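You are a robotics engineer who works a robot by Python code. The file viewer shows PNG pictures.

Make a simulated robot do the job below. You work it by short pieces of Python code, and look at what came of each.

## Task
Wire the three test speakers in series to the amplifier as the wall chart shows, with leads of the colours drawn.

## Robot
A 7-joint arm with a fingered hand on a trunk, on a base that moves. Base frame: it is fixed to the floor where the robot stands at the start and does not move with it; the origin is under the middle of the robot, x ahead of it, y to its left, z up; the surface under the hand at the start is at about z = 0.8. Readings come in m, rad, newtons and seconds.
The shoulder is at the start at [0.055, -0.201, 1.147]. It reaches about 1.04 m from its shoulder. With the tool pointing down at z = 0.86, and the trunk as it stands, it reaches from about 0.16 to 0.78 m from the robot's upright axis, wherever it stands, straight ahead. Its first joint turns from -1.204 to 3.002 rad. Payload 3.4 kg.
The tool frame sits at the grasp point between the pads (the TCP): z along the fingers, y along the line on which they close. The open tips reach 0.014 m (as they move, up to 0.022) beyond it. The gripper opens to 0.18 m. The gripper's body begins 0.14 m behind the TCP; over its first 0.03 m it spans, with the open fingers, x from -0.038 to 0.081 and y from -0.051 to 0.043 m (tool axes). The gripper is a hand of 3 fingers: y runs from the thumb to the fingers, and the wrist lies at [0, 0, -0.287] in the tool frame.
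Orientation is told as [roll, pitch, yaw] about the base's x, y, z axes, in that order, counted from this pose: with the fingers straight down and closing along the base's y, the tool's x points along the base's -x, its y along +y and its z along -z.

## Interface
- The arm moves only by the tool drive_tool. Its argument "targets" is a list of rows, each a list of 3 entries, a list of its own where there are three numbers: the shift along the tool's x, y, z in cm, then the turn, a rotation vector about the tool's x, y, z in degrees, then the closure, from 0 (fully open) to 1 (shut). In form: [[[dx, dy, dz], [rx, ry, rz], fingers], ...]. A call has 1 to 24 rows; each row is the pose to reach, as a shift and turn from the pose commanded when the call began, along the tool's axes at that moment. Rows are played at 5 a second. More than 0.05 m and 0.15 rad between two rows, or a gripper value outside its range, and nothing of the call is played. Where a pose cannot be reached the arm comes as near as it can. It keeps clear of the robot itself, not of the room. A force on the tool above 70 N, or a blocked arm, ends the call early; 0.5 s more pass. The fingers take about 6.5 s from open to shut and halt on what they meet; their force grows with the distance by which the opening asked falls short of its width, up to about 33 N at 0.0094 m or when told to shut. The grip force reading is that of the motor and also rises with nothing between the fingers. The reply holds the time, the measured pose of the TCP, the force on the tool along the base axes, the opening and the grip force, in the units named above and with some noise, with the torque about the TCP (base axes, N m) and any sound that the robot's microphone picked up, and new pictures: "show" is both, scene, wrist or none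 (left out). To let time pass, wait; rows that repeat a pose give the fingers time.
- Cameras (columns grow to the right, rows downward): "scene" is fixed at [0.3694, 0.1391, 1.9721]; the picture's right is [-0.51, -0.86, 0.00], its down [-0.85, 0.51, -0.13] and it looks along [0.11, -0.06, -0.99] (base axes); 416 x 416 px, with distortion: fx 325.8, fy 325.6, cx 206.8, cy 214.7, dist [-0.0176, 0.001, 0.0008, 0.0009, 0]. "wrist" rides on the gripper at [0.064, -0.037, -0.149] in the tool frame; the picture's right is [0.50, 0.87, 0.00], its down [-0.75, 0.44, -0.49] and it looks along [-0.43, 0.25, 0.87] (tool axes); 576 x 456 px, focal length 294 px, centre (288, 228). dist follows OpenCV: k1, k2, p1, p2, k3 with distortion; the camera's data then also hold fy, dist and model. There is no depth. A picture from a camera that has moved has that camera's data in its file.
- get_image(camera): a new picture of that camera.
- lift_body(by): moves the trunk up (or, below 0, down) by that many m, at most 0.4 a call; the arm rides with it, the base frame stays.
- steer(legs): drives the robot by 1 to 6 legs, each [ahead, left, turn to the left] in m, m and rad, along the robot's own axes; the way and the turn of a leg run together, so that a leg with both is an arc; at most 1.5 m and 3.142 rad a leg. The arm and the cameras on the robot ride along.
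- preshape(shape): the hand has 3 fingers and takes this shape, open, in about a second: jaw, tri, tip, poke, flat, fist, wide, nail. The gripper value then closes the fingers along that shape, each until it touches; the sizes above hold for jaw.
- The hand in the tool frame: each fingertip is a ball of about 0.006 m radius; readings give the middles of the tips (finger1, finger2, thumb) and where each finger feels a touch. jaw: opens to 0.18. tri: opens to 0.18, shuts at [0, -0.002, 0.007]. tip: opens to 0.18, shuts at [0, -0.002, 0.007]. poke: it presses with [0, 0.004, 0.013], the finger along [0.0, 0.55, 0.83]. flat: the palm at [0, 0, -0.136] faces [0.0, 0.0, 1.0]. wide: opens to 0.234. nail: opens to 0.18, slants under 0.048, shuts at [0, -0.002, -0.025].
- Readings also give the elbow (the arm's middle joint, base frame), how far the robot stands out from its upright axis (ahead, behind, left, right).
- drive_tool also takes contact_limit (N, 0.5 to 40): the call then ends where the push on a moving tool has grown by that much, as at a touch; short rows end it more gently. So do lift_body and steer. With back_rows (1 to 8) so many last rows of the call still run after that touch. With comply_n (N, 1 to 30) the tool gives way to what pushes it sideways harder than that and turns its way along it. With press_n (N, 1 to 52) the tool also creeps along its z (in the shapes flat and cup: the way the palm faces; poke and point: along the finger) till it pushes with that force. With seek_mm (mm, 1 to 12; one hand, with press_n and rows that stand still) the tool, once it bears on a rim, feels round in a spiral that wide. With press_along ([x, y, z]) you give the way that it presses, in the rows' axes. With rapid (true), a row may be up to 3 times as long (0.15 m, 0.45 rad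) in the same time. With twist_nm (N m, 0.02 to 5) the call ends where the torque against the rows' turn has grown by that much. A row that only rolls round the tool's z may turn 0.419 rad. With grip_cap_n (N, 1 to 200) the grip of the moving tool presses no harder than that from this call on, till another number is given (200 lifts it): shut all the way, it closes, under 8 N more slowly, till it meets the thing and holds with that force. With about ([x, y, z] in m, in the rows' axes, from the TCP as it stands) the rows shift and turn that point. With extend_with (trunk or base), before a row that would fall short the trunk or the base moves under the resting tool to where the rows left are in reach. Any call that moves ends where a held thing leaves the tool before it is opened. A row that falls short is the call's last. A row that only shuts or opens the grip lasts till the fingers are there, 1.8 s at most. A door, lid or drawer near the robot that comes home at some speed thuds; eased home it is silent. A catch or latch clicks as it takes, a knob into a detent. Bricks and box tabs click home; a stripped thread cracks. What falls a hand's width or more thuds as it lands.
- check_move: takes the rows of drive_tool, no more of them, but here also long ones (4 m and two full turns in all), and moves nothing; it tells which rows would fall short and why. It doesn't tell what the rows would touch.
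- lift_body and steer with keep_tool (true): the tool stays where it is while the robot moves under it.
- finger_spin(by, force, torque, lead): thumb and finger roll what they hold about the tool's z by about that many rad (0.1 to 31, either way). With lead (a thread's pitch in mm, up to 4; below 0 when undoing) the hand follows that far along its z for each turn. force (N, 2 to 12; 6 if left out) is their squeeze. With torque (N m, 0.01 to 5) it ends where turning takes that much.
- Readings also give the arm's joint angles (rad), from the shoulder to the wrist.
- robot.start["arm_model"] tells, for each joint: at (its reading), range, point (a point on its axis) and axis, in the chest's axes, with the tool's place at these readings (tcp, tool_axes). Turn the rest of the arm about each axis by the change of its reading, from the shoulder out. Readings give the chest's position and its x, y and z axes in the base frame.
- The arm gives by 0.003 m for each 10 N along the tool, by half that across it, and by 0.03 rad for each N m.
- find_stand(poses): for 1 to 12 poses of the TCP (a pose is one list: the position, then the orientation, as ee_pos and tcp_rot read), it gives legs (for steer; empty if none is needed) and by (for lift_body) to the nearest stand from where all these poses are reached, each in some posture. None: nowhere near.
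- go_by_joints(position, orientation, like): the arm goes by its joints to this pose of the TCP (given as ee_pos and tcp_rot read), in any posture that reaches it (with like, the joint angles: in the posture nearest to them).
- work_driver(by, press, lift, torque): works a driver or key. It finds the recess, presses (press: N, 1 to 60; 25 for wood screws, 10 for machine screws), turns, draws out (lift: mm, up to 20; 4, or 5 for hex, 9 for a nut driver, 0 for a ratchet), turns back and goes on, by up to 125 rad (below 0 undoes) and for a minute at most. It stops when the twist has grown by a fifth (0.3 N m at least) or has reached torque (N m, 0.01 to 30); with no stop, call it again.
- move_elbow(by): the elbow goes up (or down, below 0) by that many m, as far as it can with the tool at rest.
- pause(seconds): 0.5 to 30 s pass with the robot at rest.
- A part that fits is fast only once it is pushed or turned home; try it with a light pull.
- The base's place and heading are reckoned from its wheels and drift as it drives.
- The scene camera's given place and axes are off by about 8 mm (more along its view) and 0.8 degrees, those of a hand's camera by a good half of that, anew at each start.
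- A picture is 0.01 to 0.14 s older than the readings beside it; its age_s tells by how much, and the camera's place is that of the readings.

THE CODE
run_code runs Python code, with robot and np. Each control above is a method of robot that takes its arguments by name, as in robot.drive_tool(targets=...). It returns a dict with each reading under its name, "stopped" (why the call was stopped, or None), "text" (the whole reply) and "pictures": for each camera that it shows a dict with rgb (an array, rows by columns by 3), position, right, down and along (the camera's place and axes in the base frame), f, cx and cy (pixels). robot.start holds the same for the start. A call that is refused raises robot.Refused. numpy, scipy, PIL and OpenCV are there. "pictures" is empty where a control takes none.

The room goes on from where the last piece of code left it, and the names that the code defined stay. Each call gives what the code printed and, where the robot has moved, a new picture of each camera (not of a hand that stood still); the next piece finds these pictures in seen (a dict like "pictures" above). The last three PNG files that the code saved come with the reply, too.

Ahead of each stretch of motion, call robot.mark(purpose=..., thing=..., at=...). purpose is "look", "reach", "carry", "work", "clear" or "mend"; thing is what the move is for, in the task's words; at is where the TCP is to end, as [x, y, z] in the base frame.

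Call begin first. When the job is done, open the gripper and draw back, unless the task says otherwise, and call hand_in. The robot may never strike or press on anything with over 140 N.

Request:
begin()

```text
The code runs in /workdir/runs/start0.
clock: 0.0
ee_pos: [0.3356, 0.2931, 1.1557]
tcp_rot: [0.001, 0.001, 0.0]
contact_force: [-0.1, -0.1, 0.3]
torque: [-0.02, -0.01, 0.03]
gripper_width: 0.1799
gripper_force: 0.0
shape: jaw
fingertips: [[0.0832, 0.0478, 0.0075], [-0.0833, 0.0481, 0.0065], [0.0002, -0.0962, 0.0074]]
joint angles: [2.044, -0.37, -1.007, 1.471, 1.887, -2.011, 0.436]
elbow: [0.3763, -0.0335, 1.2819]
trunk travel left (down, up): [-0.256, 0.287]
robot x, y, heading: [-0.0016, -0.0013, -0.001]
stands out: [0.452, 0.255, 0.349, 0.277]
chest position: [0.0389, -0.0005, 1.15]
chest axes: [[0.9927, 0.0, -0.1202], [0.0, 1.0, 0.0001], [0.1202, -0.0001, 0.9927]]
at 0 s; pictures: scene, wrist
```

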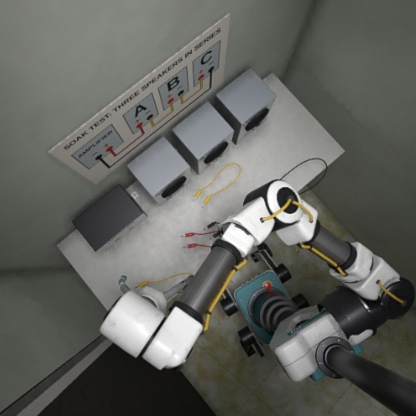

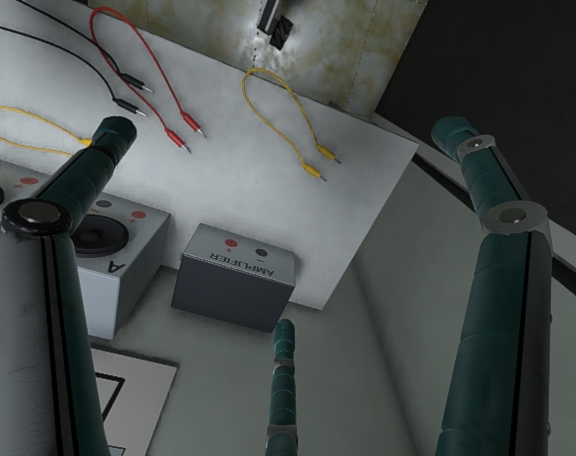

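```python
import cv2, numpy as np
from PIL import Image
print(robot.start.keys())
print(robot.start['arm_model'])
for k,v in robot.start['pictures'].items():
    print(k,{a:b for a,b in v.items() if a!='rgb'})
def up(img,box,s,name):
    x0,y0,x1,y1=box
    c=img[y0:y1,x0:x1]
    c=cv2.resize(c,None,fx=s,fy=s,interpolation=cv2.INTER_CUBIC)
    Image.fromarray(c).save(name)
ims=[robot.get_image(camera='scene') for i in range(12)]
print(ims[0].keys())
sc=np.mean([r['pictures']['scene']['rgb'].astype(float) for r in ims],0).astype(np.uint8)
ims=[robot.get_image(camera='wrist') for i in range(8)]
wr=np.mean([r['pictures']['wrist']['rgb'].astype(float) for r in ims],0).astype(np.uint8)
up(sc,(40,0,250,200),5,'a.png')
up(sc,(40,60,360,340),4,'b.png')
up(wr,(0,0,576,456),2,'c.png')
```

```text
dict_keys(['stopped', 'text', 'clock', 'ee_pos', 'tcp_rot', 'contact_force', 'torque', 'gripper_width', 'gripper_force', 'shape', 'fingertips', 'joint angles', 'elbow', 'trunk travel left (down, up)', 'robot x, y, heading', 'stands out', 'chest position', 'chest axes', 'pictures', 'arm_model'])
{'at': [2.04413, -0.37053, -1.00758, 1.47061, 1.88722, -2.00992, 0.43598], 'range': [[-1.15192, 2.96706], [-0.40143, 2.56563], [-2.56563, 2.56563], [0.03491, 2.51327], [-2.86234, 2.86234], [-2.00713, 2.00713], [-3.00197, 3.00197]], 'point': [[0.0163, -0.126, 0.0003], [0.0163, -0.2009, 0.0003], [0.1119, -0.1591, 0.0496], [0.3184, -0.0362, 0.1755], [0.2975, 0.066, 0.2307], [0.253, 0.2922, 0.3287], [0.2597, 0.2922, 0.2741]], 'axis': [[0.0, -1.0, 0.0001], [0.4587, -0.0001, -0.8886], [0.8283, 0.3621, 0.4275], [-0.216, -0.4976, 0.8401], [-0.4315, 0.8205, 0.375], [0.8996, 0.4224, 0.111], [0.1225, 0.0, -0.9925]], 'slides': [False, False, False, False, False, False, False], 'tcp': [0.2881, 0.2922, 0.0436],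 'tool_axes': [[-0.9925, 0.0, -0.1225], [0.0, 1.0, 0.0], [0.1225, 0.0, -0.9925]]}
scene {'position': array([0.3694, 0.1391, 1.9721]), 'right': array([-0.5122, -0.8589,  0.    ]), 'down': array([-0.8519,  0.5081, -0.1268]), 'along': array([ 0.1089, -0.0649, -0.9919]), 'f': 325.8, 'cx': 206.8, 'cy': 214.7, 'fy': 325.6, 'dist': array([-0.0176,  0.001 ,  0.0008,  0.0009,  0.    ]), 'model': 'radial', 'age_s': 0.106}
wrist {'position': array([0.2697, 0.2548, 1.3038]), 'right': array([-0.5004,  0.8658, -0.0021]), 'down': array([0.7528, 0.4363, 0.4929]), 'along': array([ 0.4276,  0.2451, -0.8701]), 'f': 293.8, 'cx': 288.0, 'cy': 228.0, 'age_s': 0.025}
dict_keys(['stopped', 'text', 'taken', 'pictures'])
at 0 s; pictures: a.png, b.png, c.png
```

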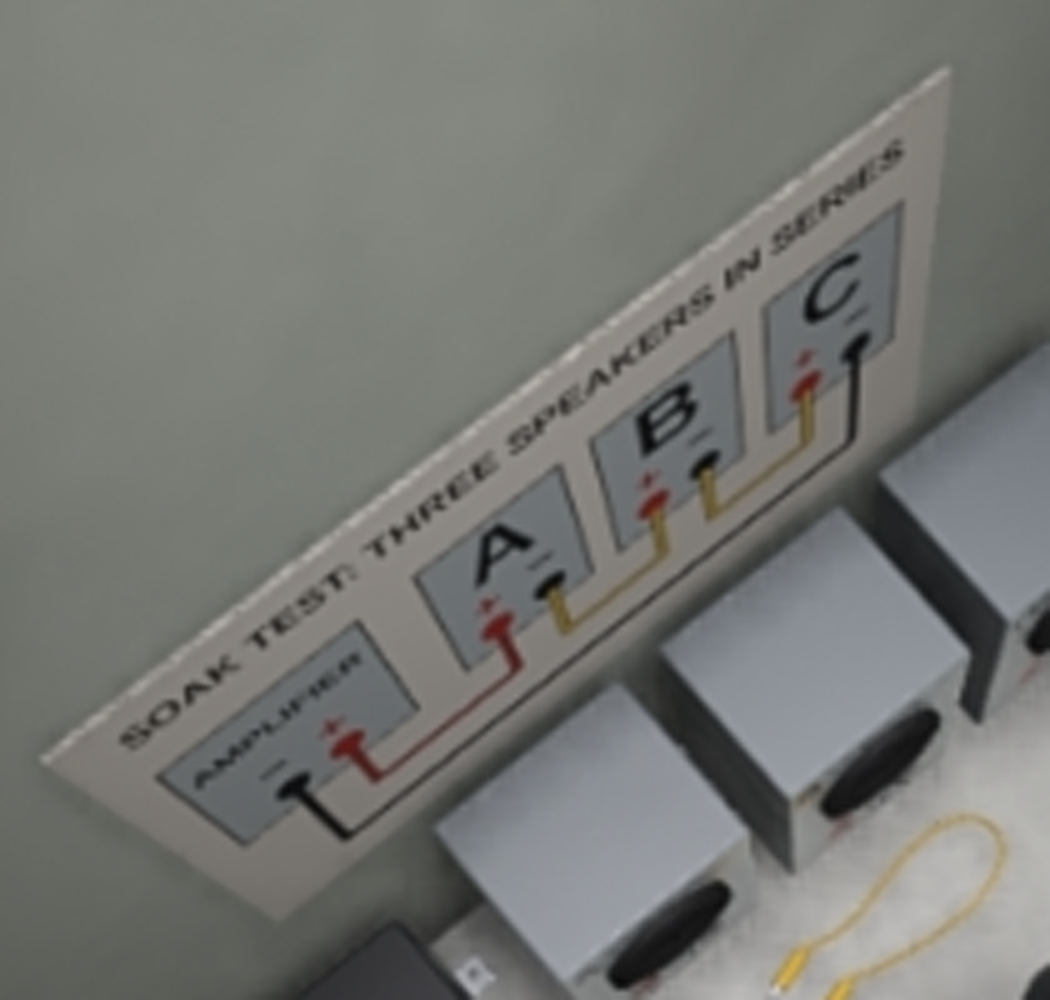

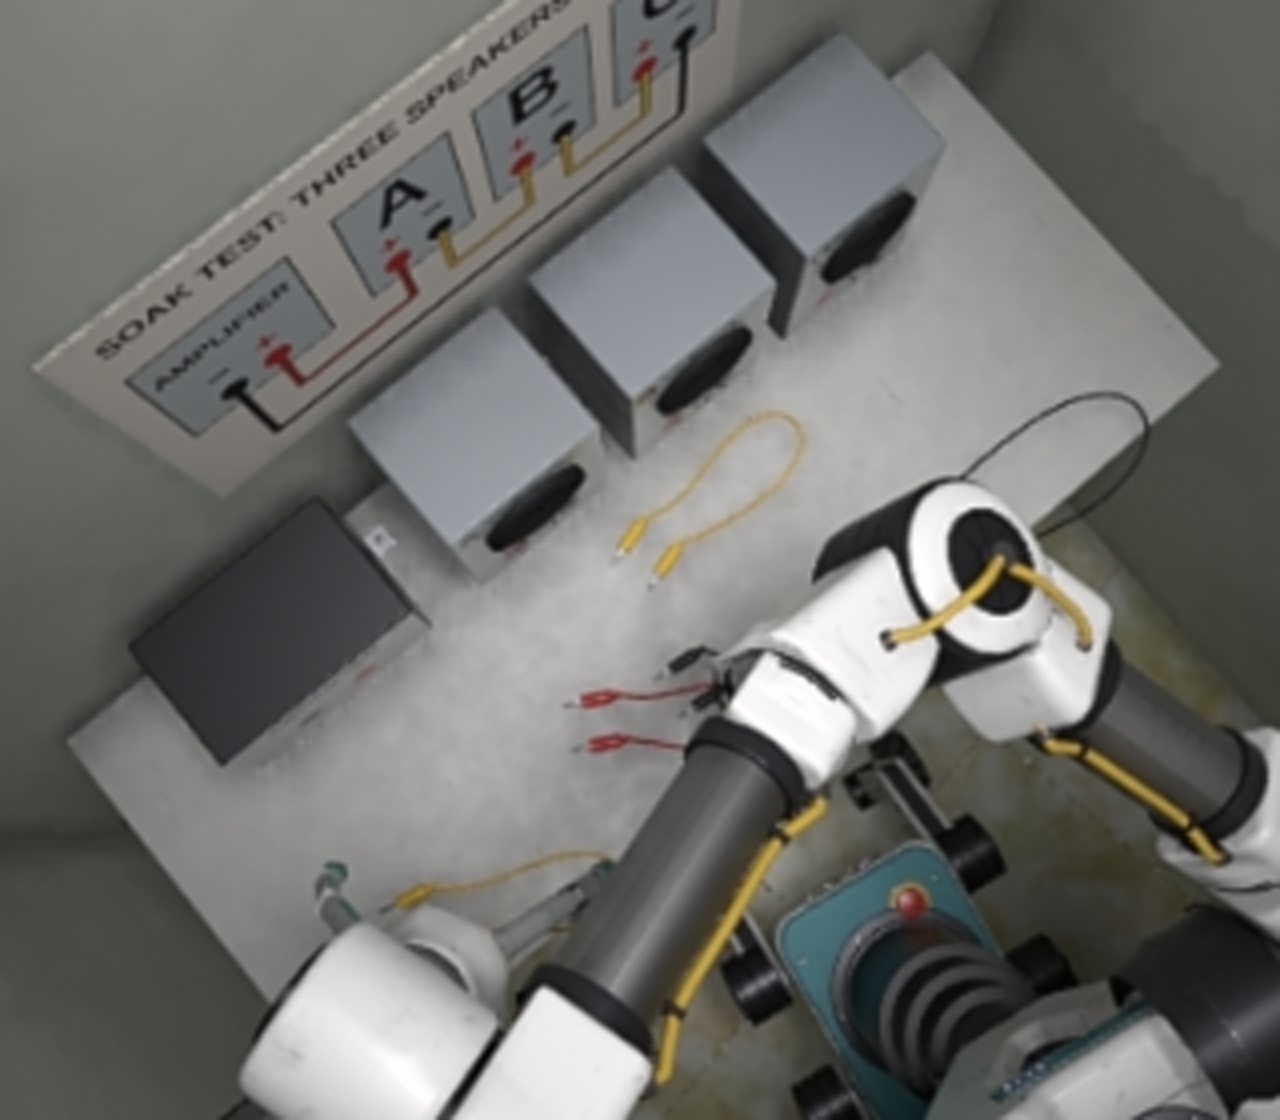

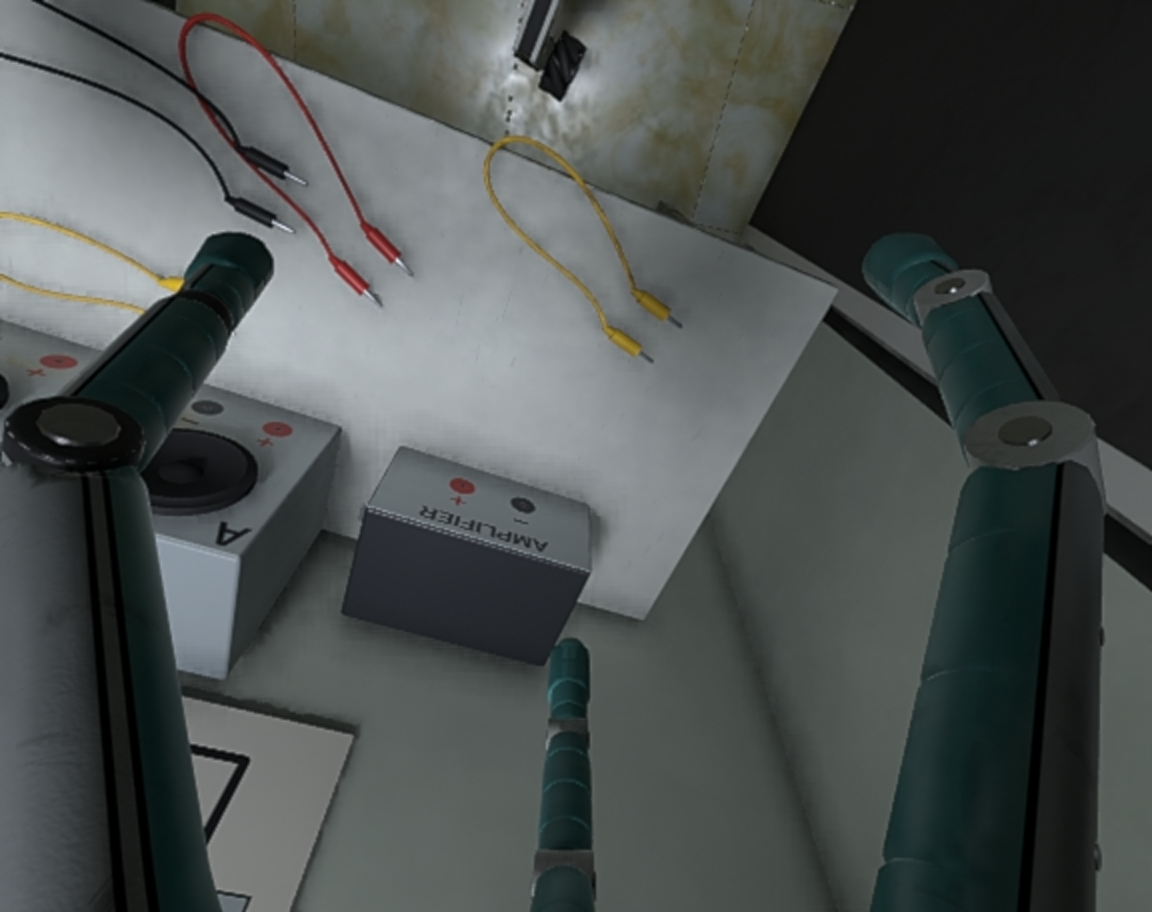

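```python
from scipy.spatial.transform import Rotation as Rot, Slerp
from scipy.optimize import least_squares
np.set_printoptions(precision=4,suppress=True,linewidth=150)
def snap(cam='wrist',n=6):
    rs=[robot.get_image(camera=cam)['pictures'][cam] for i in range(n)]
    p=dict(rs[-1]); p['rgb']=np.clip(np.mean([r['rgb'].astype(float) for r in rs],0)+.5,0,255).astype(np.uint8)
    for k in ['position','right','down','along']:
        p[k]=np.mean([r[k] for r in rs],0)
    return p
def ray(p,u,v):
    fy=p.get('fy',p['f'])
    if 'dist' in p:
        K=np.array([[p['f'],0,p['cx']],[0,fy,p['cy']],[0,0,1]])
        x,y=cv2.undistortPoints(np.array([[[u,v]]],float),K,np.array(p['dist']))[0,0]
    else: x,y=(u-p['cx'])/p['f'],(v-p['cy'])/fy
    d=np.array(p['right'])*x+np.array(p['down'])*y+np.array(p['along'])
    return np.array(p['position']),d/np.linalg.norm(d)
def onz(p,u,v,z):
    o,d=ray(p,u,v); return o+d*(z-o[2])/d[2]
def proj(p,P):
    P=np.asarray(P,float); q=P-np.array(p['position'])
    z=q@np.array(p['along']); x=q@np.array(p['right'])/z; y=q@np.array(p['down'])/z
    if 'dist' in p:
        k1,k2,p1,p2,k3=p['dist']; r2=x*x+y*y; s=1+k1*r2+k2*r2*r2
        x,y=x*s+2*p1*x*y+p2*(r2+2*x*x), y*s+p1*(r2+2*y*y)+2*p2*x*y
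    return np.stack([p['cx']+p['f']*x,p['cy']+p.get('fy',p['f'])*y],-1)
def tri(obs):
    A=np.zeros((3,3));b=np.zeros(3)
    rs=[ray(*o) for o in obs]
    for o,d in rs:
        M=np.eye(3)-np.outer(d,d);A+=M;b+=M@o
    P=np.linalg.solve(A,b)
    return P,[round(float(np.linalg.norm(np.cross(P-o,d))),4) for o,d in rs]
def topview(p,z,xr,yr,res,name=None,grid=0.05):
    xs=np.arange(xr[1],xr[0],-res); ys=np.arange(yr[1],yr[0],-res)
    X,Y=np.meshgrid(xs,ys,indexing='ij')
    uv=proj(p,np.stack([X,Y,np.full_like(X,z)],-1)).astype(np.float32)
    im=cv2.remap(p['rgb'],uv[...,0],uv[...,1],cv2.INTER_CUBIC)
    ov=im.copy()
    for x in np.arange(np.ceil(xr[0]/grid)*grid,xr[1],grid):
        r=int(round((xr[1]-x)/res)); cv2.line(ov,(0,r),(im.shape[1],r),(0,255,255),1); cv2.putText(im,'%.2f'%x,(0,r-2),0,.45,(0,0,255),1);cv2.putText(ov,'%.2f'%x,(0,r-2),0,.45,(0,0,255),1)
    for y in np.arange(np.ceil(yr[0]/grid)*grid,yr[1],grid):
        c=int(round((yr[1]-y)/res)); cv2.line(ov,(c,0),(c,im.shape[0]),(0,255,255),1); cv2.putText(im,'%.2f'%y,(c+2,12),0,.4,(0,0,255),1);cv2.putText(ov,'%.2f'%y,(c+2,12),0,.4,(0,0,255),1)
    im=cv2.addWeighted(im,.8,ov,.2,0)
    if name: Image.fromarray(im).save(name)
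    return im
S0=snap('scene',16); W0=snap('wrist',12)
print(W0['position'],W0['along'])
# common points (wrist px from 2x picture, scene px from 4x crop)
def s4(u,v): return ((u+.5)/4-.5+40,(v+.5)/4-.5+60)
def w2(u,v): return ((u+.5)/2-.5,(v+.5)/2-.5)
for n,w,s in [('table far left',(643,619),(67,742)),('amp top FL',(590,571),(224,766)),('amp top FR',(366,508),(412,610)),('amp top BR',(342,612),(316,497)),('amp top BL',(543,665),(130,648)),('amp bot FR',(401,446),(430,624)),('A top FL',(239,555),(446,542)),('A top BL',(226,678),(350,427)),('A bot FL',(341,427),(482,582)),('red1',(351,277),(598,699)),('red2',(383,243),(606,743)),('yel',(624,341),(413,896))]:
    print(n,tri([(W0,*w2(*w)),(S0,*s4(*s))]))
topview(S0,0.8,(0.15,0.85),(-0.6,0.6),0.001,'a.png')
topview(W0,0.8,(0.15,0.85),(-0.6,0.6),0.001,'b.png');
```

```text
[0.2697 0.2548 1.3038] [ 0.4276  0.2451 -0.8701]
table far left (array([0.6892, 0.5932, 0.7715]), [0.002, 0.002])
amp top FL (array([0.5738, 0.4461, 0.8851]), [0.002, 0.002])
amp top FR (array([0.6042, 0.2449, 0.8946]), [0.0035, 0.0035])
amp top BR (array([0.7308, 0.2671, 0.8928]), [0.004, 0.004])
amp top BL (array([0.6999, 0.4657, 0.8903]), [0.0023, 0.0023])
amp bot FR (array([0.6091, 0.2471, 0.7778]), [0.0053, 0.0053])
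A top FL (array([0.617 , 0.186 , 0.9814]), [0.0051, 0.0051])
A top BL (array([0.7331, 0.2078, 0.9909]), [0.002, 0.002])
A bot FL (array([0.6176, 0.1868, 0.7803]), [0.0049, 0.0049])
red1 (array([0.4663, 0.1495, 0.798 ]), [0.0052, 0.0052])
red2 (array([0.428 , 0.1631, 0.7961]), [0.0059, 0.0059])
yel (array([0.4044, 0.3878, 0.7578]), [0.0035, 0.0035])
at 0 s; pictures: a.png, b.png
```

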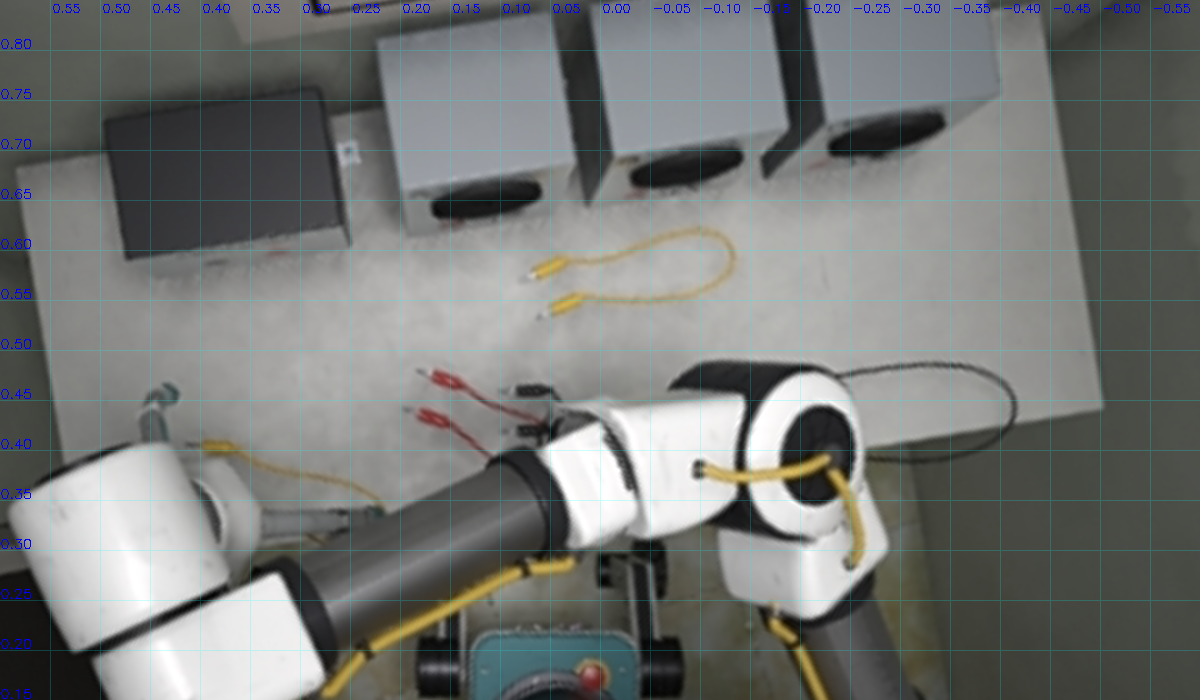

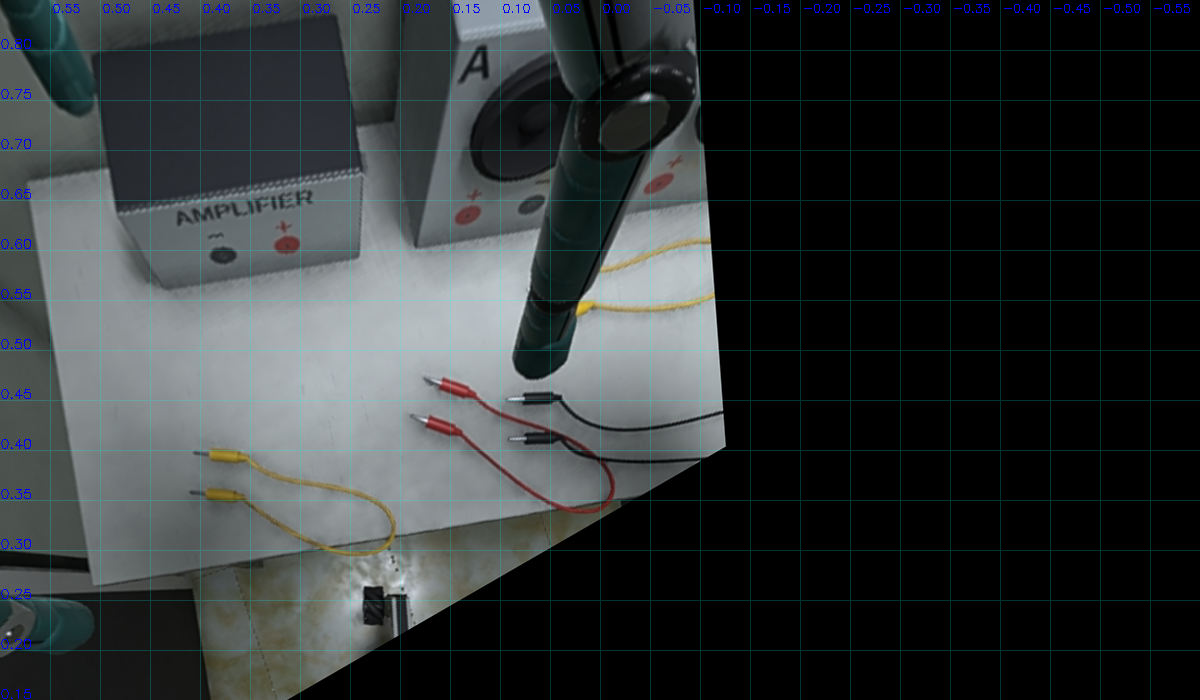

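```python
up(W0['rgb'],(70,0,230,170),6,'a.png')
up(W0['rgb'],(230,55,360,195),7,'b.png')
up(W0['rgb'],(0,150,310,350),4,'c.png')
print(robot.start['text'])
```

```text
clock: 0.0
ee_pos: [0.3356, 0.2931, 1.1557]
tcp_rot: [0.001, 0.001, 0.0]
contact_force: [-0.1, -0.1, 0.3]
torque: [-0.02, -0.01, 0.03]
gripper_width: 0.1799
gripper_force: 0.0
shape: jaw
fingertips: [[0.0832, 0.0478, 0.0075], [-0.0833, 0.0481, 0.0065], [0.0002, -0.0962, 0.0074]]
joint angles: [2.044, -0.37, -1.007, 1.471, 1.887, -2.011, 0.436]
elbow: [0.3763, -0.0335, 1.2819]
trunk travel left (down, up): [-0.256, 0.287]
robot x, y, heading: [-0.0016, -0.0013, -0.001]
stands out: [0.452, 0.255, 0.349, 0.277]
chest position: [0.0389, -0.0005, 1.15]
chest axes: [[0.9927, 0.0, -0.1202], [0.0, 1.0, 0.0001], [0.1202, -0.0001, 0.9927]]
at 0 s; pictures: a.png, b.png, c.png
```

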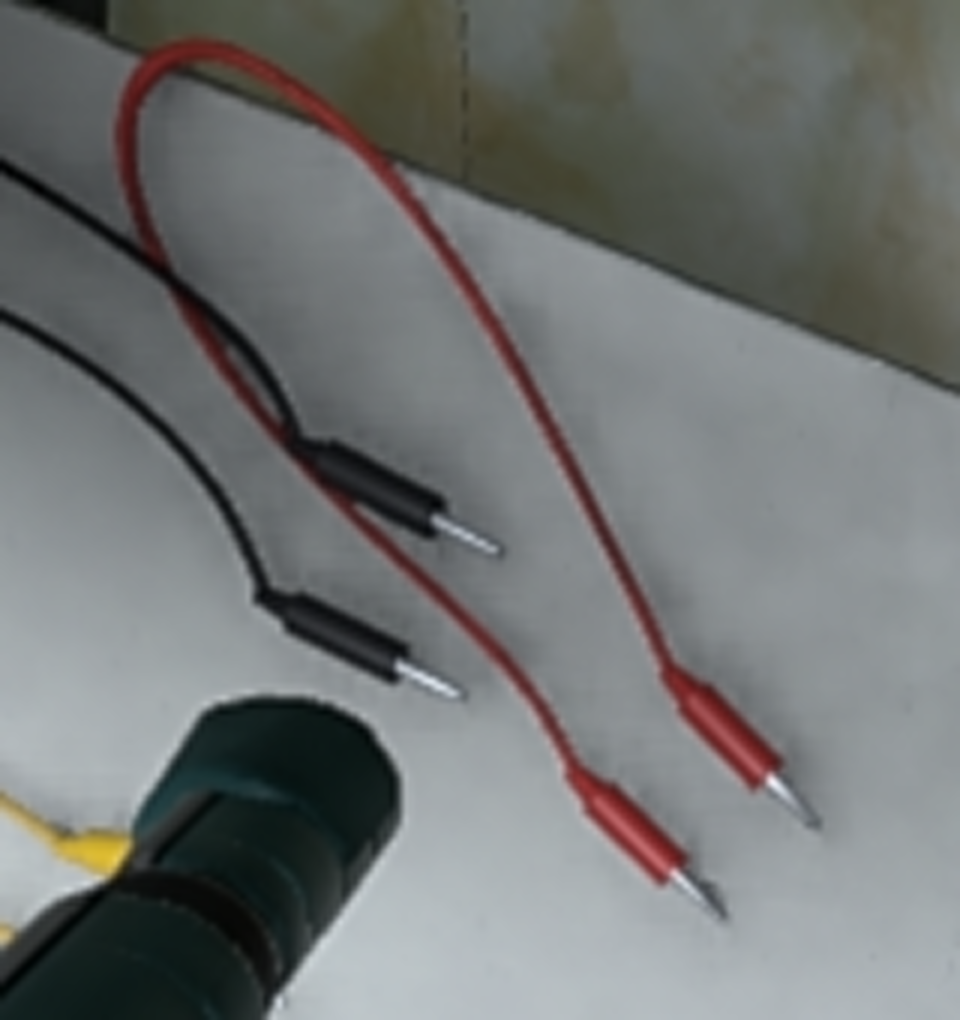

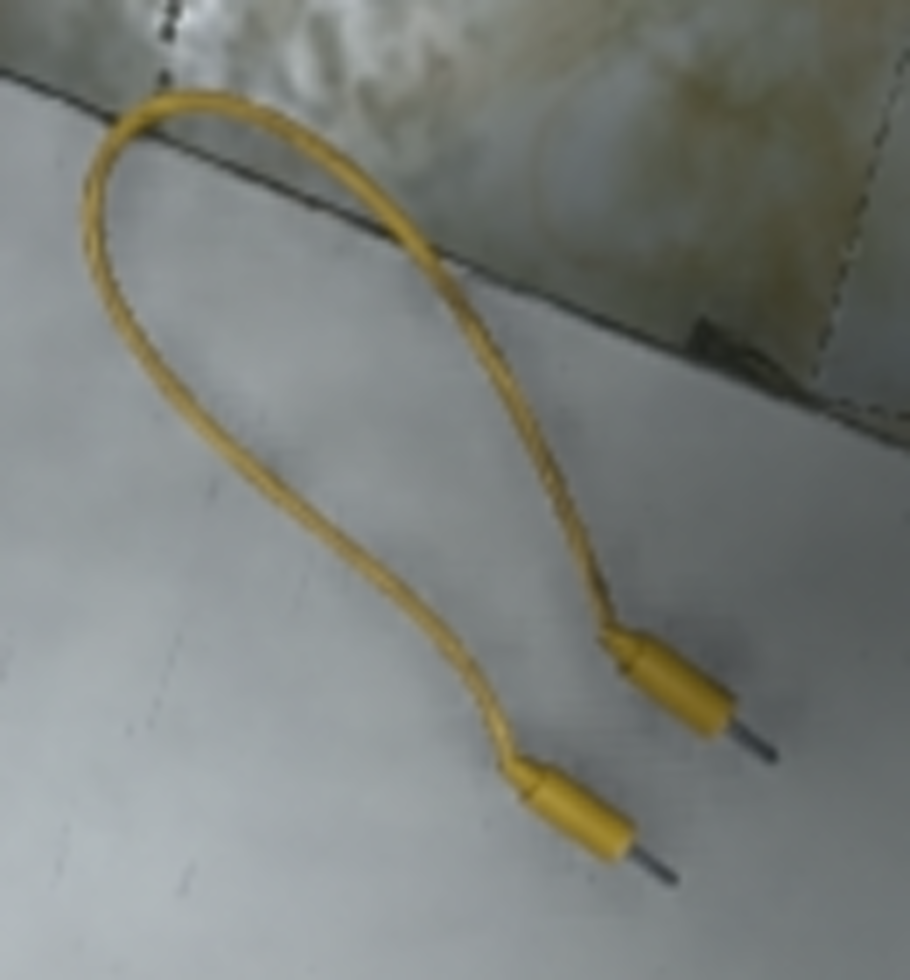

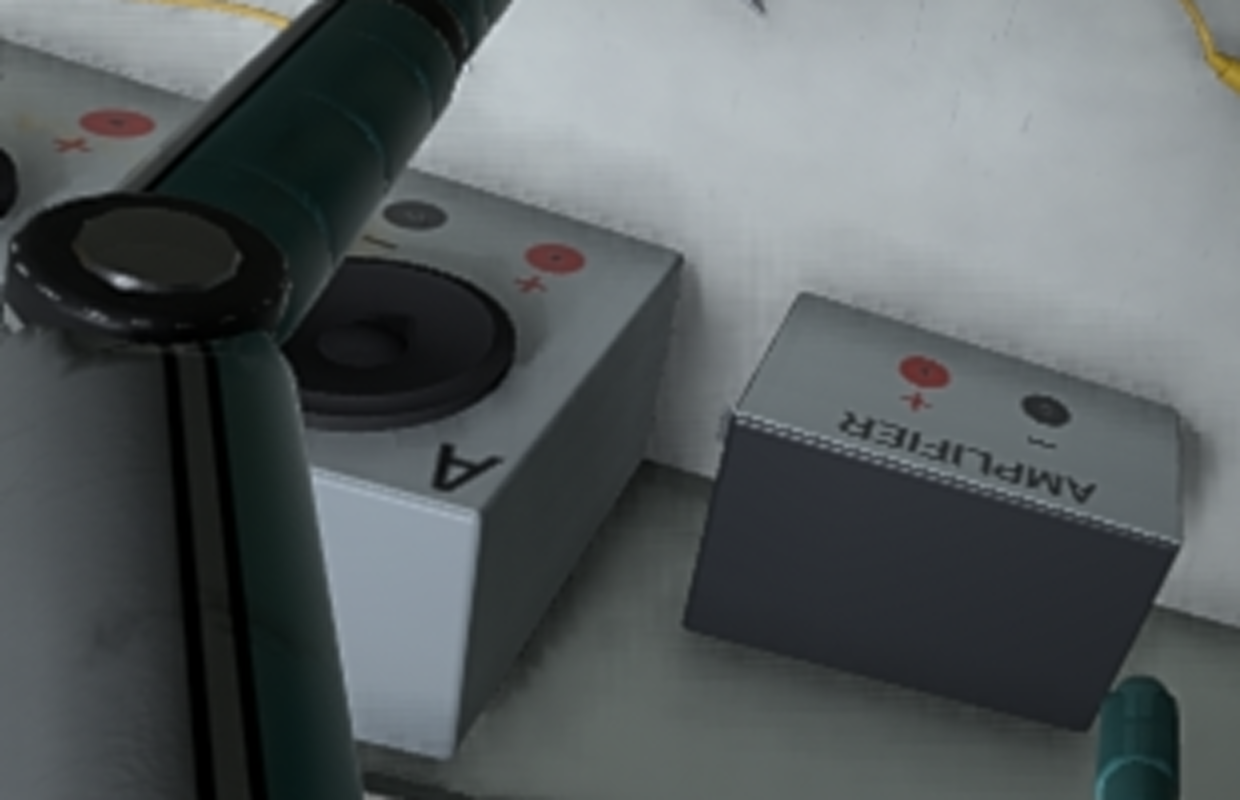

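```python
R0=np.array([[-1,0,0],[0,1,0],[0,0,-1.]])
def rpy2R(r): return Rot.from_euler('xyz',r).as_matrix()@R0
def R2rpy(R): return Rot.from_matrix(R@R0.T).as_euler('xyz')
st=robot.start
Rt=rpy2R(st['tcp_rot']); pt=np.array(st['ee_pos'])
CAMT=dict(position=Rt.T@(W0['position']-pt),right=Rt.T@W0['right'],down=Rt.T@W0['down'],along=Rt.T@W0['along'],f=W0['f'],cx=288.,cy=228.)
print(CAMT)
print('tips px',proj(CAMT,np.array(st['fingertips'])))
def onplane(p,u,v,n,d0):
    o,d=ray(p,u,v); return o+d*(d0-o@n)/(d@n)
n1=np.array([.5,-.866,0]); r1=np.array([.866,.5,0])
for nm,uv,off in [('j2',(1025,432),0.010),('j3',(950,287),0.008),('tip',(897,262),0)]:
    P=onplane(CAMT,*w2(*uv),n1,off); print(nm,P@r1,P[2])
def cr(u,v,box,s): return ((u+.5)/s-.5+box[0],(v+.5)/s-.5+box[1])
for z in (0.786,):
  for nm,box,s,pts in [('red far',(70,0),6,[(595,795),(675,872),(727,917)]),('red near',(70,0),6,[(695,695),(770,775),(820,828)]),('blk far',(70,0),6,[(292,610),(400,665),(467,697)]),('blk near',(70,0),6,[(327,460),(438,520),(503,552)]),('yel far',(230,55),7,[(537,783),(627,847),(678,883)]),('yel near',(230,55),7,[(637,655),(727,722),(777,760)])]:
    Q=[onz(W0,*cr(*q,box,s),z) for q in pts]
    d=Q[2]-Q[0]
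    print(nm,(Q[0]+Q[1])/2,'len',np.linalg.norm(Q[1]-Q[0]).round(4),np.linalg.norm(Q[2]-Q[1]).round(4),'head',np.degrees(np.arctan2(d[1],d[0])).round(1))
box=(0,150)
a=onz(W0,*cr(803,292,box,4),.78); b=onz(W0,*cr(1180,410,box,4),.78); print(a,b)
t=(b-a)/np.linalg.norm(b-a); n=np.array([t[1],-t[0],0]); print(n,np.degrees(np.arctan2(n[1],n[0])))
for q in [(924,372),(1046,411),(733,415),(1180,543)]: print(onplane(W0,*cr(*q,box,4),n,a@n))
a=onz(W0,*cr(412,168,box,4),.78); b=onz(W0,*cr(683,256,box,4),.78); print(a,b)
t=(b-a)/np.linalg.norm(b-a); n=np.array([t[1],-t[0],0]); print(n,np.degrees(np.arctan2(n[1],n[0])))
for q in [(555,258),(414,215),(117,123),(478,512),(515,345),(385,430)]: print(onplane(W0,*cr(*q,box,4),n,a@n))
```

```text
{'position': array([ 0.066 , -0.0382, -0.1481]), 'right': array([0.5004, 0.8658, 0.0035]), 'down': array([-0.7523,  0.4368, -0.4932]), 'along': array([-0.4285,  0.2442,  0.8699]), 'f': 293.8, 'cx': 288.0, 'cy': 228.0}
tips px [[452.7476 125.2711]
 [288.6411 326.7611]
 [125.3029 124.6803]]
j2 0.06922546764986065 -0.08351333412343794
j3 0.08524328977018628 -0.0360260296827325
tip 0.09216459749376744 0.004387816417269985
red far [0.4679 0.1434 0.786 ] len 0.0288 0.0185 head 72.5
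red near [0.4281 0.158  0.786 ] len 0.0277 0.0191 head 69.5
blk far [0.457  0.0572 0.786 ] len 0.0293 0.0185 head 92.2
blk near [0.416  0.0559 0.786 ] len 0.0292 0.0173 head 92.0
yel far [0.3981 0.38   0.786 ] len 0.0297 0.0172 head 84.6
yel near [0.3574 0.3841 0.786 ] len 0.0293 0.0168 head 84.4
[0.6054 0.2422 0.78  ] [0.5716 0.4445 0.78  ]
[0.9863 0.1652 0.    ] 9.506248151272654
[0.5939 0.3111 0.817 ]
[0.5835 0.3732 0.8183]
[0.6056 0.2413 0.8903]
[0.5719 0.4425 0.8886]
[0.6359 0.0547 0.78  ] [0.6163 0.1828 0.78  ]
[0.9884 0.1518 0.    ] 8.73378287999501
[0.6234 0.1365 0.8159]
[0.6328 0.0751 0.8174]
[ 0.6515 -0.0464  0.8192]
[0.6165 0.1812 0.9803]
[0.6212 0.1505 0.8858]
[0.6234 0.1363 0.9542]
at 0 s; pictures: none, as the robot has not moved
```

```python
def handR(head,th,top=30.,roll=0.):
    # head: heading of the fingers (deg), th: how far they point below level, top: tool azimuth that is uppermost
    h,t=np.radians(head),np.radians(th)
    a=np.array([np.cos(h),np.sin(h),0]);u=np.array([0,0,1.])
    z=a*np.cos(t)-u*np.sin(t); e=a*np.sin(t)+u*np.cos(t)
    R=np.stack([e,np.cross(z,e),z],1)@Rot.from_euler('z',-top,degrees=True).as_matrix()
    return Rot.from_rotvec(a*np.radians(roll)).as_matrix()@R
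def pose(r): return np.array(r['ee_pos']),rpy2R(r['tcp_rot'])
def row(p0,Ra,p,R,g):
    return [list(map(float,Ra.T@(np.array(p)-p0)*100)),list(map(float,np.degrees(Rot.from_matrix(Ra.T@R).as_rotvec()))),float(g)]
last=robot.start
p0,Ra=pose(last)
for top in (30,-90):
    seq=[((0.42,0.14,0.9),70),((0.428,0.158,0.795),70),((0.428,0.158,0.83),70),((0.53,0.30,0.825),9),((0.57,0.307,0.825),9),((0.47,0.14,0.85),72),((0.47,0.14,0.795),72),((0.56,0.13,0.825),9),((0.6,0.135,0.825),9),((0.548,0.033,0.85),100),((0.548,0.033,0.795),100),((0.6,-0.23,0.825),9),((0.66,-0.29,0.825),9),((0.357,0.384,0.85),85),((0.357,0.384,0.795),85),((0.52,0.36,0.825),9),((0.56,0.37,0.825),9)]
    for s in (seq[:9],seq[:1]+seq[9:]):
        r=robot.check_move(targets=[row(p0,Ra,p,handR(h,37,top),0.8) for p,h in s])
        print(top,r['text'])
print(r)
```

```text
30 every row is in reach
fingertips at the last pose, as now bent (base frame): [[0.66, 0.144, 0.899], [0.587, 0.048, 0.784], [0.561, 0.212, 0.784]]
30 every row is in reach
fingertips at the last pose, as now bent (base frame): [[0.62, 0.379, 0.899], [0.547, 0.283, 0.784], [0.521, 0.447, 0.784]]
-90 every row is in reach
fingertips at the last pose, as now bent (base frame): [[0.587, 0.048, 0.784], [0.561, 0.212, 0.784], [0.66, 0.144, 0.899]]
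-90 would fall short: row 2 (row 2: joint 3, 4 at its end (1 is at the shoulder); short by 0.157 m and 5.253 rad; another posture of the arm reaches the last pose; with extend_with the robot looks for a place from which the rows are in reach)
fingertips at the last pose, as now bent (base frame): [[0.547, 0.283, 0.784], [0.521, 0.447, 0.784], [0.62, 0.379, 0.899]]
{'stopped': None, 'text': 'would fall short: row 2 (row 2: joint 3, 4 at its end (1 is at the shoulder); short by 0.157 m and 5.253 rad; another posture of the arm reaches the last pose; with extend_with the robot looks for a place from which the rows are in reach)\nfingertips at the last pose, as now bent (base frame): [[0.547, 0.283, 0.784], [0.521, 0.447, 0.784], [0.62, 0.379, 0.899]]', 'would fall short': 'row 2 (row 2: joint 3, 4 at its end (1 is at the shoulder); short by 0.157 m and 5.253 rad; another posture of the arm reaches the last pose; with extend_with the robot looks for a place from which the rows are in reach)', 'fingertips at the last pose, as now bent (base frame)': [[0.547, 0.283, 0.784], [0.521, 0.447, 0.784], [0.62, 0.379, 0.899]], 'pictures': {}}
at 0 s; pictures: scene, wrist
```

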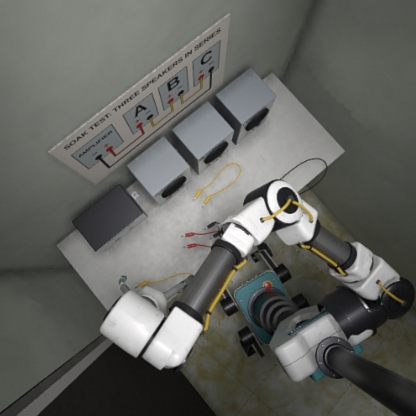

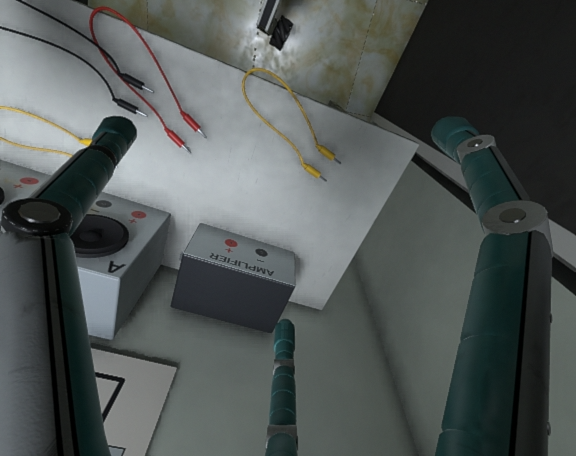

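```python
class St: pass
C=St(); C.p,C.R=pose(robot.start); C.g=0.; C.last=robot.start; C.log=[]
def slerp(Ra,Rb,t): return Ra@Rot.from_rotvec(Rot.from_matrix(Ra.T@Rb).as_rotvec()*t).as_matrix()
def ang(Ra,Rb): return np.linalg.norm(Rot.from_matrix(Ra.T@Rb).as_rotvec())
def brief(r):
    skip=('text','pictures','stands out','chest axes','chest position','trunk travel left (down, up)','shape','robot x, y, heading')
    print({k:v for k,v in r.items() if k not in skip})
def plan(wps,ds=0.03,da=0.12,dg=0.03):
    out=[];p,R,g=C.p,C.R,C.g
    for w in wps:
        p1=p if w[0] is None else np.array(w[0],float); R1=R if w[1] is None else w[1]; g1=g if w[2] is None else w[2]
        n=w[3] if len(w)>3 else int(max(1,np.ceil(np.linalg.norm(p1-p)/ds),np.ceil(ang(R,R1)/da),np.ceil(abs(g1-g)/dg)))
        for i in range(1,n+1):
            t=i/n; out.append((p+(p1-p)*t,slerp(R,R1,t),g+(g1-g)*t))
        p,R,g=p1,R1,g1
    return out
def play(out,quiet=False,**kw):
    assert len(out)<=24,len(out)
    r=robot.drive_tool(targets=[row(C.p,C.R,*o) for o in out],**kw)
    C.last=r; C.log.append(r)
    if r['stopped'] or 'press_n' in kw or 'comply_n' in kw:
        C.p,C.R=pose(r); C.g=out[-1][2]
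    else: C.p,C.R,C.g=out[-1]
    if not quiet:
        brief(r); pm,Rm=pose(r); print('  err',pm-C.p,round(ang(Rm,C.R),4))
    return r
def go(wps,ds=0.03,da=0.12,dg=0.03,**kw): return play(plan(wps,ds,da,dg),**kw)
def camat(p,R,c=None):
    c=c or CAMT
    return dict(position=p+R@c['position'],right=R@c['right'],down=R@c['down'],along=R@c['along'],f=c['f'],cx=288.,cy=228.)
Rg=handR(69.5,37)
pm=np.array([0.39,0.16,1.02]); Rm=slerp(C.R,Rg,0.6)
cm=camat(pm,Rm)
print(proj(cm,[(0.648,-0.02,0.96),(0.677,-0.2,0.96),(0.69,-0.29,0.817),(0.428,0.158,0.786),(0.594,0.311,0.817)]))
robot.mark(purpose='reach',thing='red lead, first plug',at=[0.425,0.15,0.795])
r=go([(pm,Rm,0.45,15)])
W1=snap(); W1['r']=r; W0['r']=robot.start
S1=snap('scene',12)
up(W1['rgb'],(0,0,576,456),2,'a.png')
p_,R_=pose(r); print(R_.T@(W1['position']-p_),R_.T@W1['along'],R_.T@W1['right']); print(r['text'])
```

```text
[[174.3102 516.8174]
 [-27.0697 722.2921]
 [-76.163  595.3447]
 [195.2235 191.2778]
 [328.6281 244.52  ]]
{'stopped': None, 'clock': 4.2, 'ee_pos': [0.3849, 0.1577, 1.0225], 'tcp_rot': [0.449, 0.385, -0.717], 'contact_force': [0.4, 0.0, -0.5], 'torque': [-0.04, 0.0, -0.02], 'gripper_width': 0.0984, 'gripper_force': 0.1, 'fingertips': [[0.0487, 0.0287, 0.0071], [-0.0476, 0.0279, 0.0075], [0.0, -0.055, 0.0069]], 'joint angles': [1.714, 0.476, -1.251, 2.389, 1.588, -1.25, 1.192], 'elbow': [0.4095, -0.3479, 1.1681], "joints allow a turn about the tool's z of": [1.745, -4.189]}
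  err [-0.0051 -0.0023  0.0025] 0.0053
[ 0.062  -0.0359 -0.1493] [-0.4263  0.2469  0.8703] [0.5016 0.8652 0.0004]
clock: 4.2
ee_pos: [0.3849, 0.1577, 1.0225]
tcp_rot: [0.449, 0.385, -0.717]
contact_force: [0.4, 0.0, -0.5]
torque: [-0.04, 0.0, -0.02]
gripper_width: 0.0984
gripper_force: 0.1
shape: jaw
fingertips: [[0.0487, 0.0287, 0.0071], [-0.0476, 0.0279, 0.0075], [0.0, -0.055, 0.0069]]
joint angles: [1.714, 0.476, -1.251, 2.389, 1.588, -1.25, 1.192]
elbow: [0.4095, -0.3479, 1.1681]
joints allow a turn about the tool's z of: [1.745, -4.189]
trunk travel left (down, up): [-0.256, 0.287]
robot x, y, heading: [-0.0016, -0.0013, -0.001]
stands out: [0.488, 0.255, 0.235, 0.43]
chest position: [0.0388, -0.0024, 1.1496]
chest axes: [[0.9928, 0.0003, -0.1197], [0.0, 1.0, 0.003], [0.1197, -0.0029, 0.9928]]
at 4 s; pictures: scene, wrist, a.png
```

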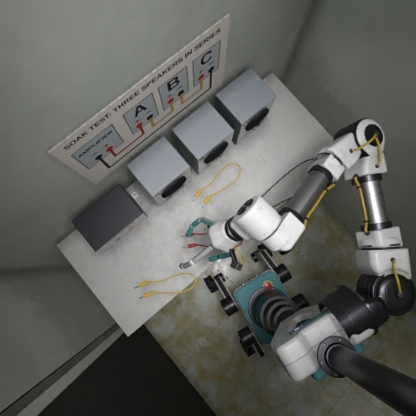

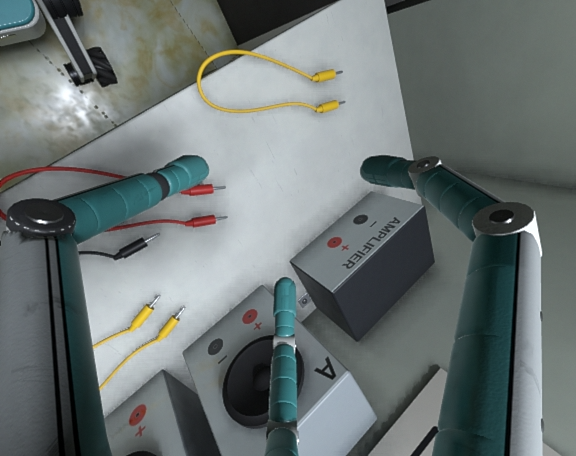

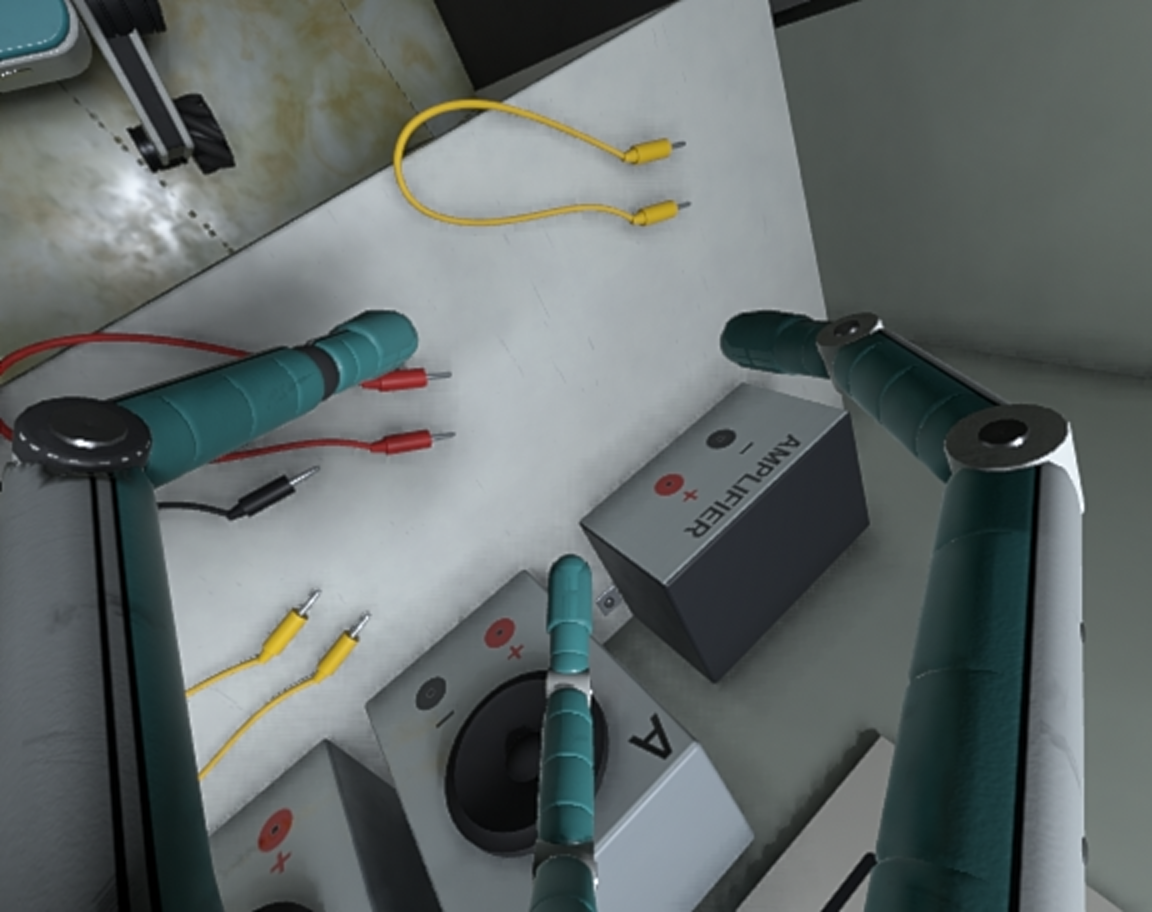

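```python
al=np.array([-0.4272,0.2466,0.870]);al/=np.linalg.norm(al); rt=np.array([0.5,0.8660,0]); rt-=al*(rt@al); rt/=np.linalg.norm(rt)
CAMT=dict(position=np.array([0.064,-0.037,-0.149]),right=rt,down=np.cross(al,rt),along=al,f=293.8,cx=288.,cy=228.)
def cm(c): 
    M=np.stack([c['right'],c['down'],c['along']],1); U,_,V=np.linalg.svd(M); return U@V
def toolof(p):
    R=cm(p)@cm(CAMT).T
    return p['position']-R@CAMT['position'],R
for W in (W0,W1): print(toolof(W)[0],R2rpy(toolof(W)[1]))
print(R2rpy(C.R))
for i in range(3):
    q=robot.get_image(camera='wrist'); print(q['text'],q['pictures']['wrist']['position'],q['pictures']['wrist']['along'])
print(seen['wrist']['position'])
up(W1['rgb'],(195,190,385,370),6,'a.png')
up(W1['rgb'],(100,165,250,350),6,'b.png')
up(S1['rgb'],(120,130,330,320),5,'c.png')
```

```text
[0.3338 0.2915 1.1548] [-0.002  -0.0007  0.0005]
[0.387  0.1571 1.0225] [ 0.4491  0.3846 -0.715 ]
[ 0.453   0.3843 -0.7118]
taken [0.3114 0.0929 1.156 ] [ 0.5006  0.3598 -0.7874]
taken [0.3114 0.0929 1.156 ] [ 0.5006  0.3598 -0.7874]
taken [0.3114 0.0929 1.156 ] [ 0.5006  0.3598 -0.7874]
[0.3114 0.0929 1.156 ]
at 4 s; pictures: a.png, b.png, c.png
```

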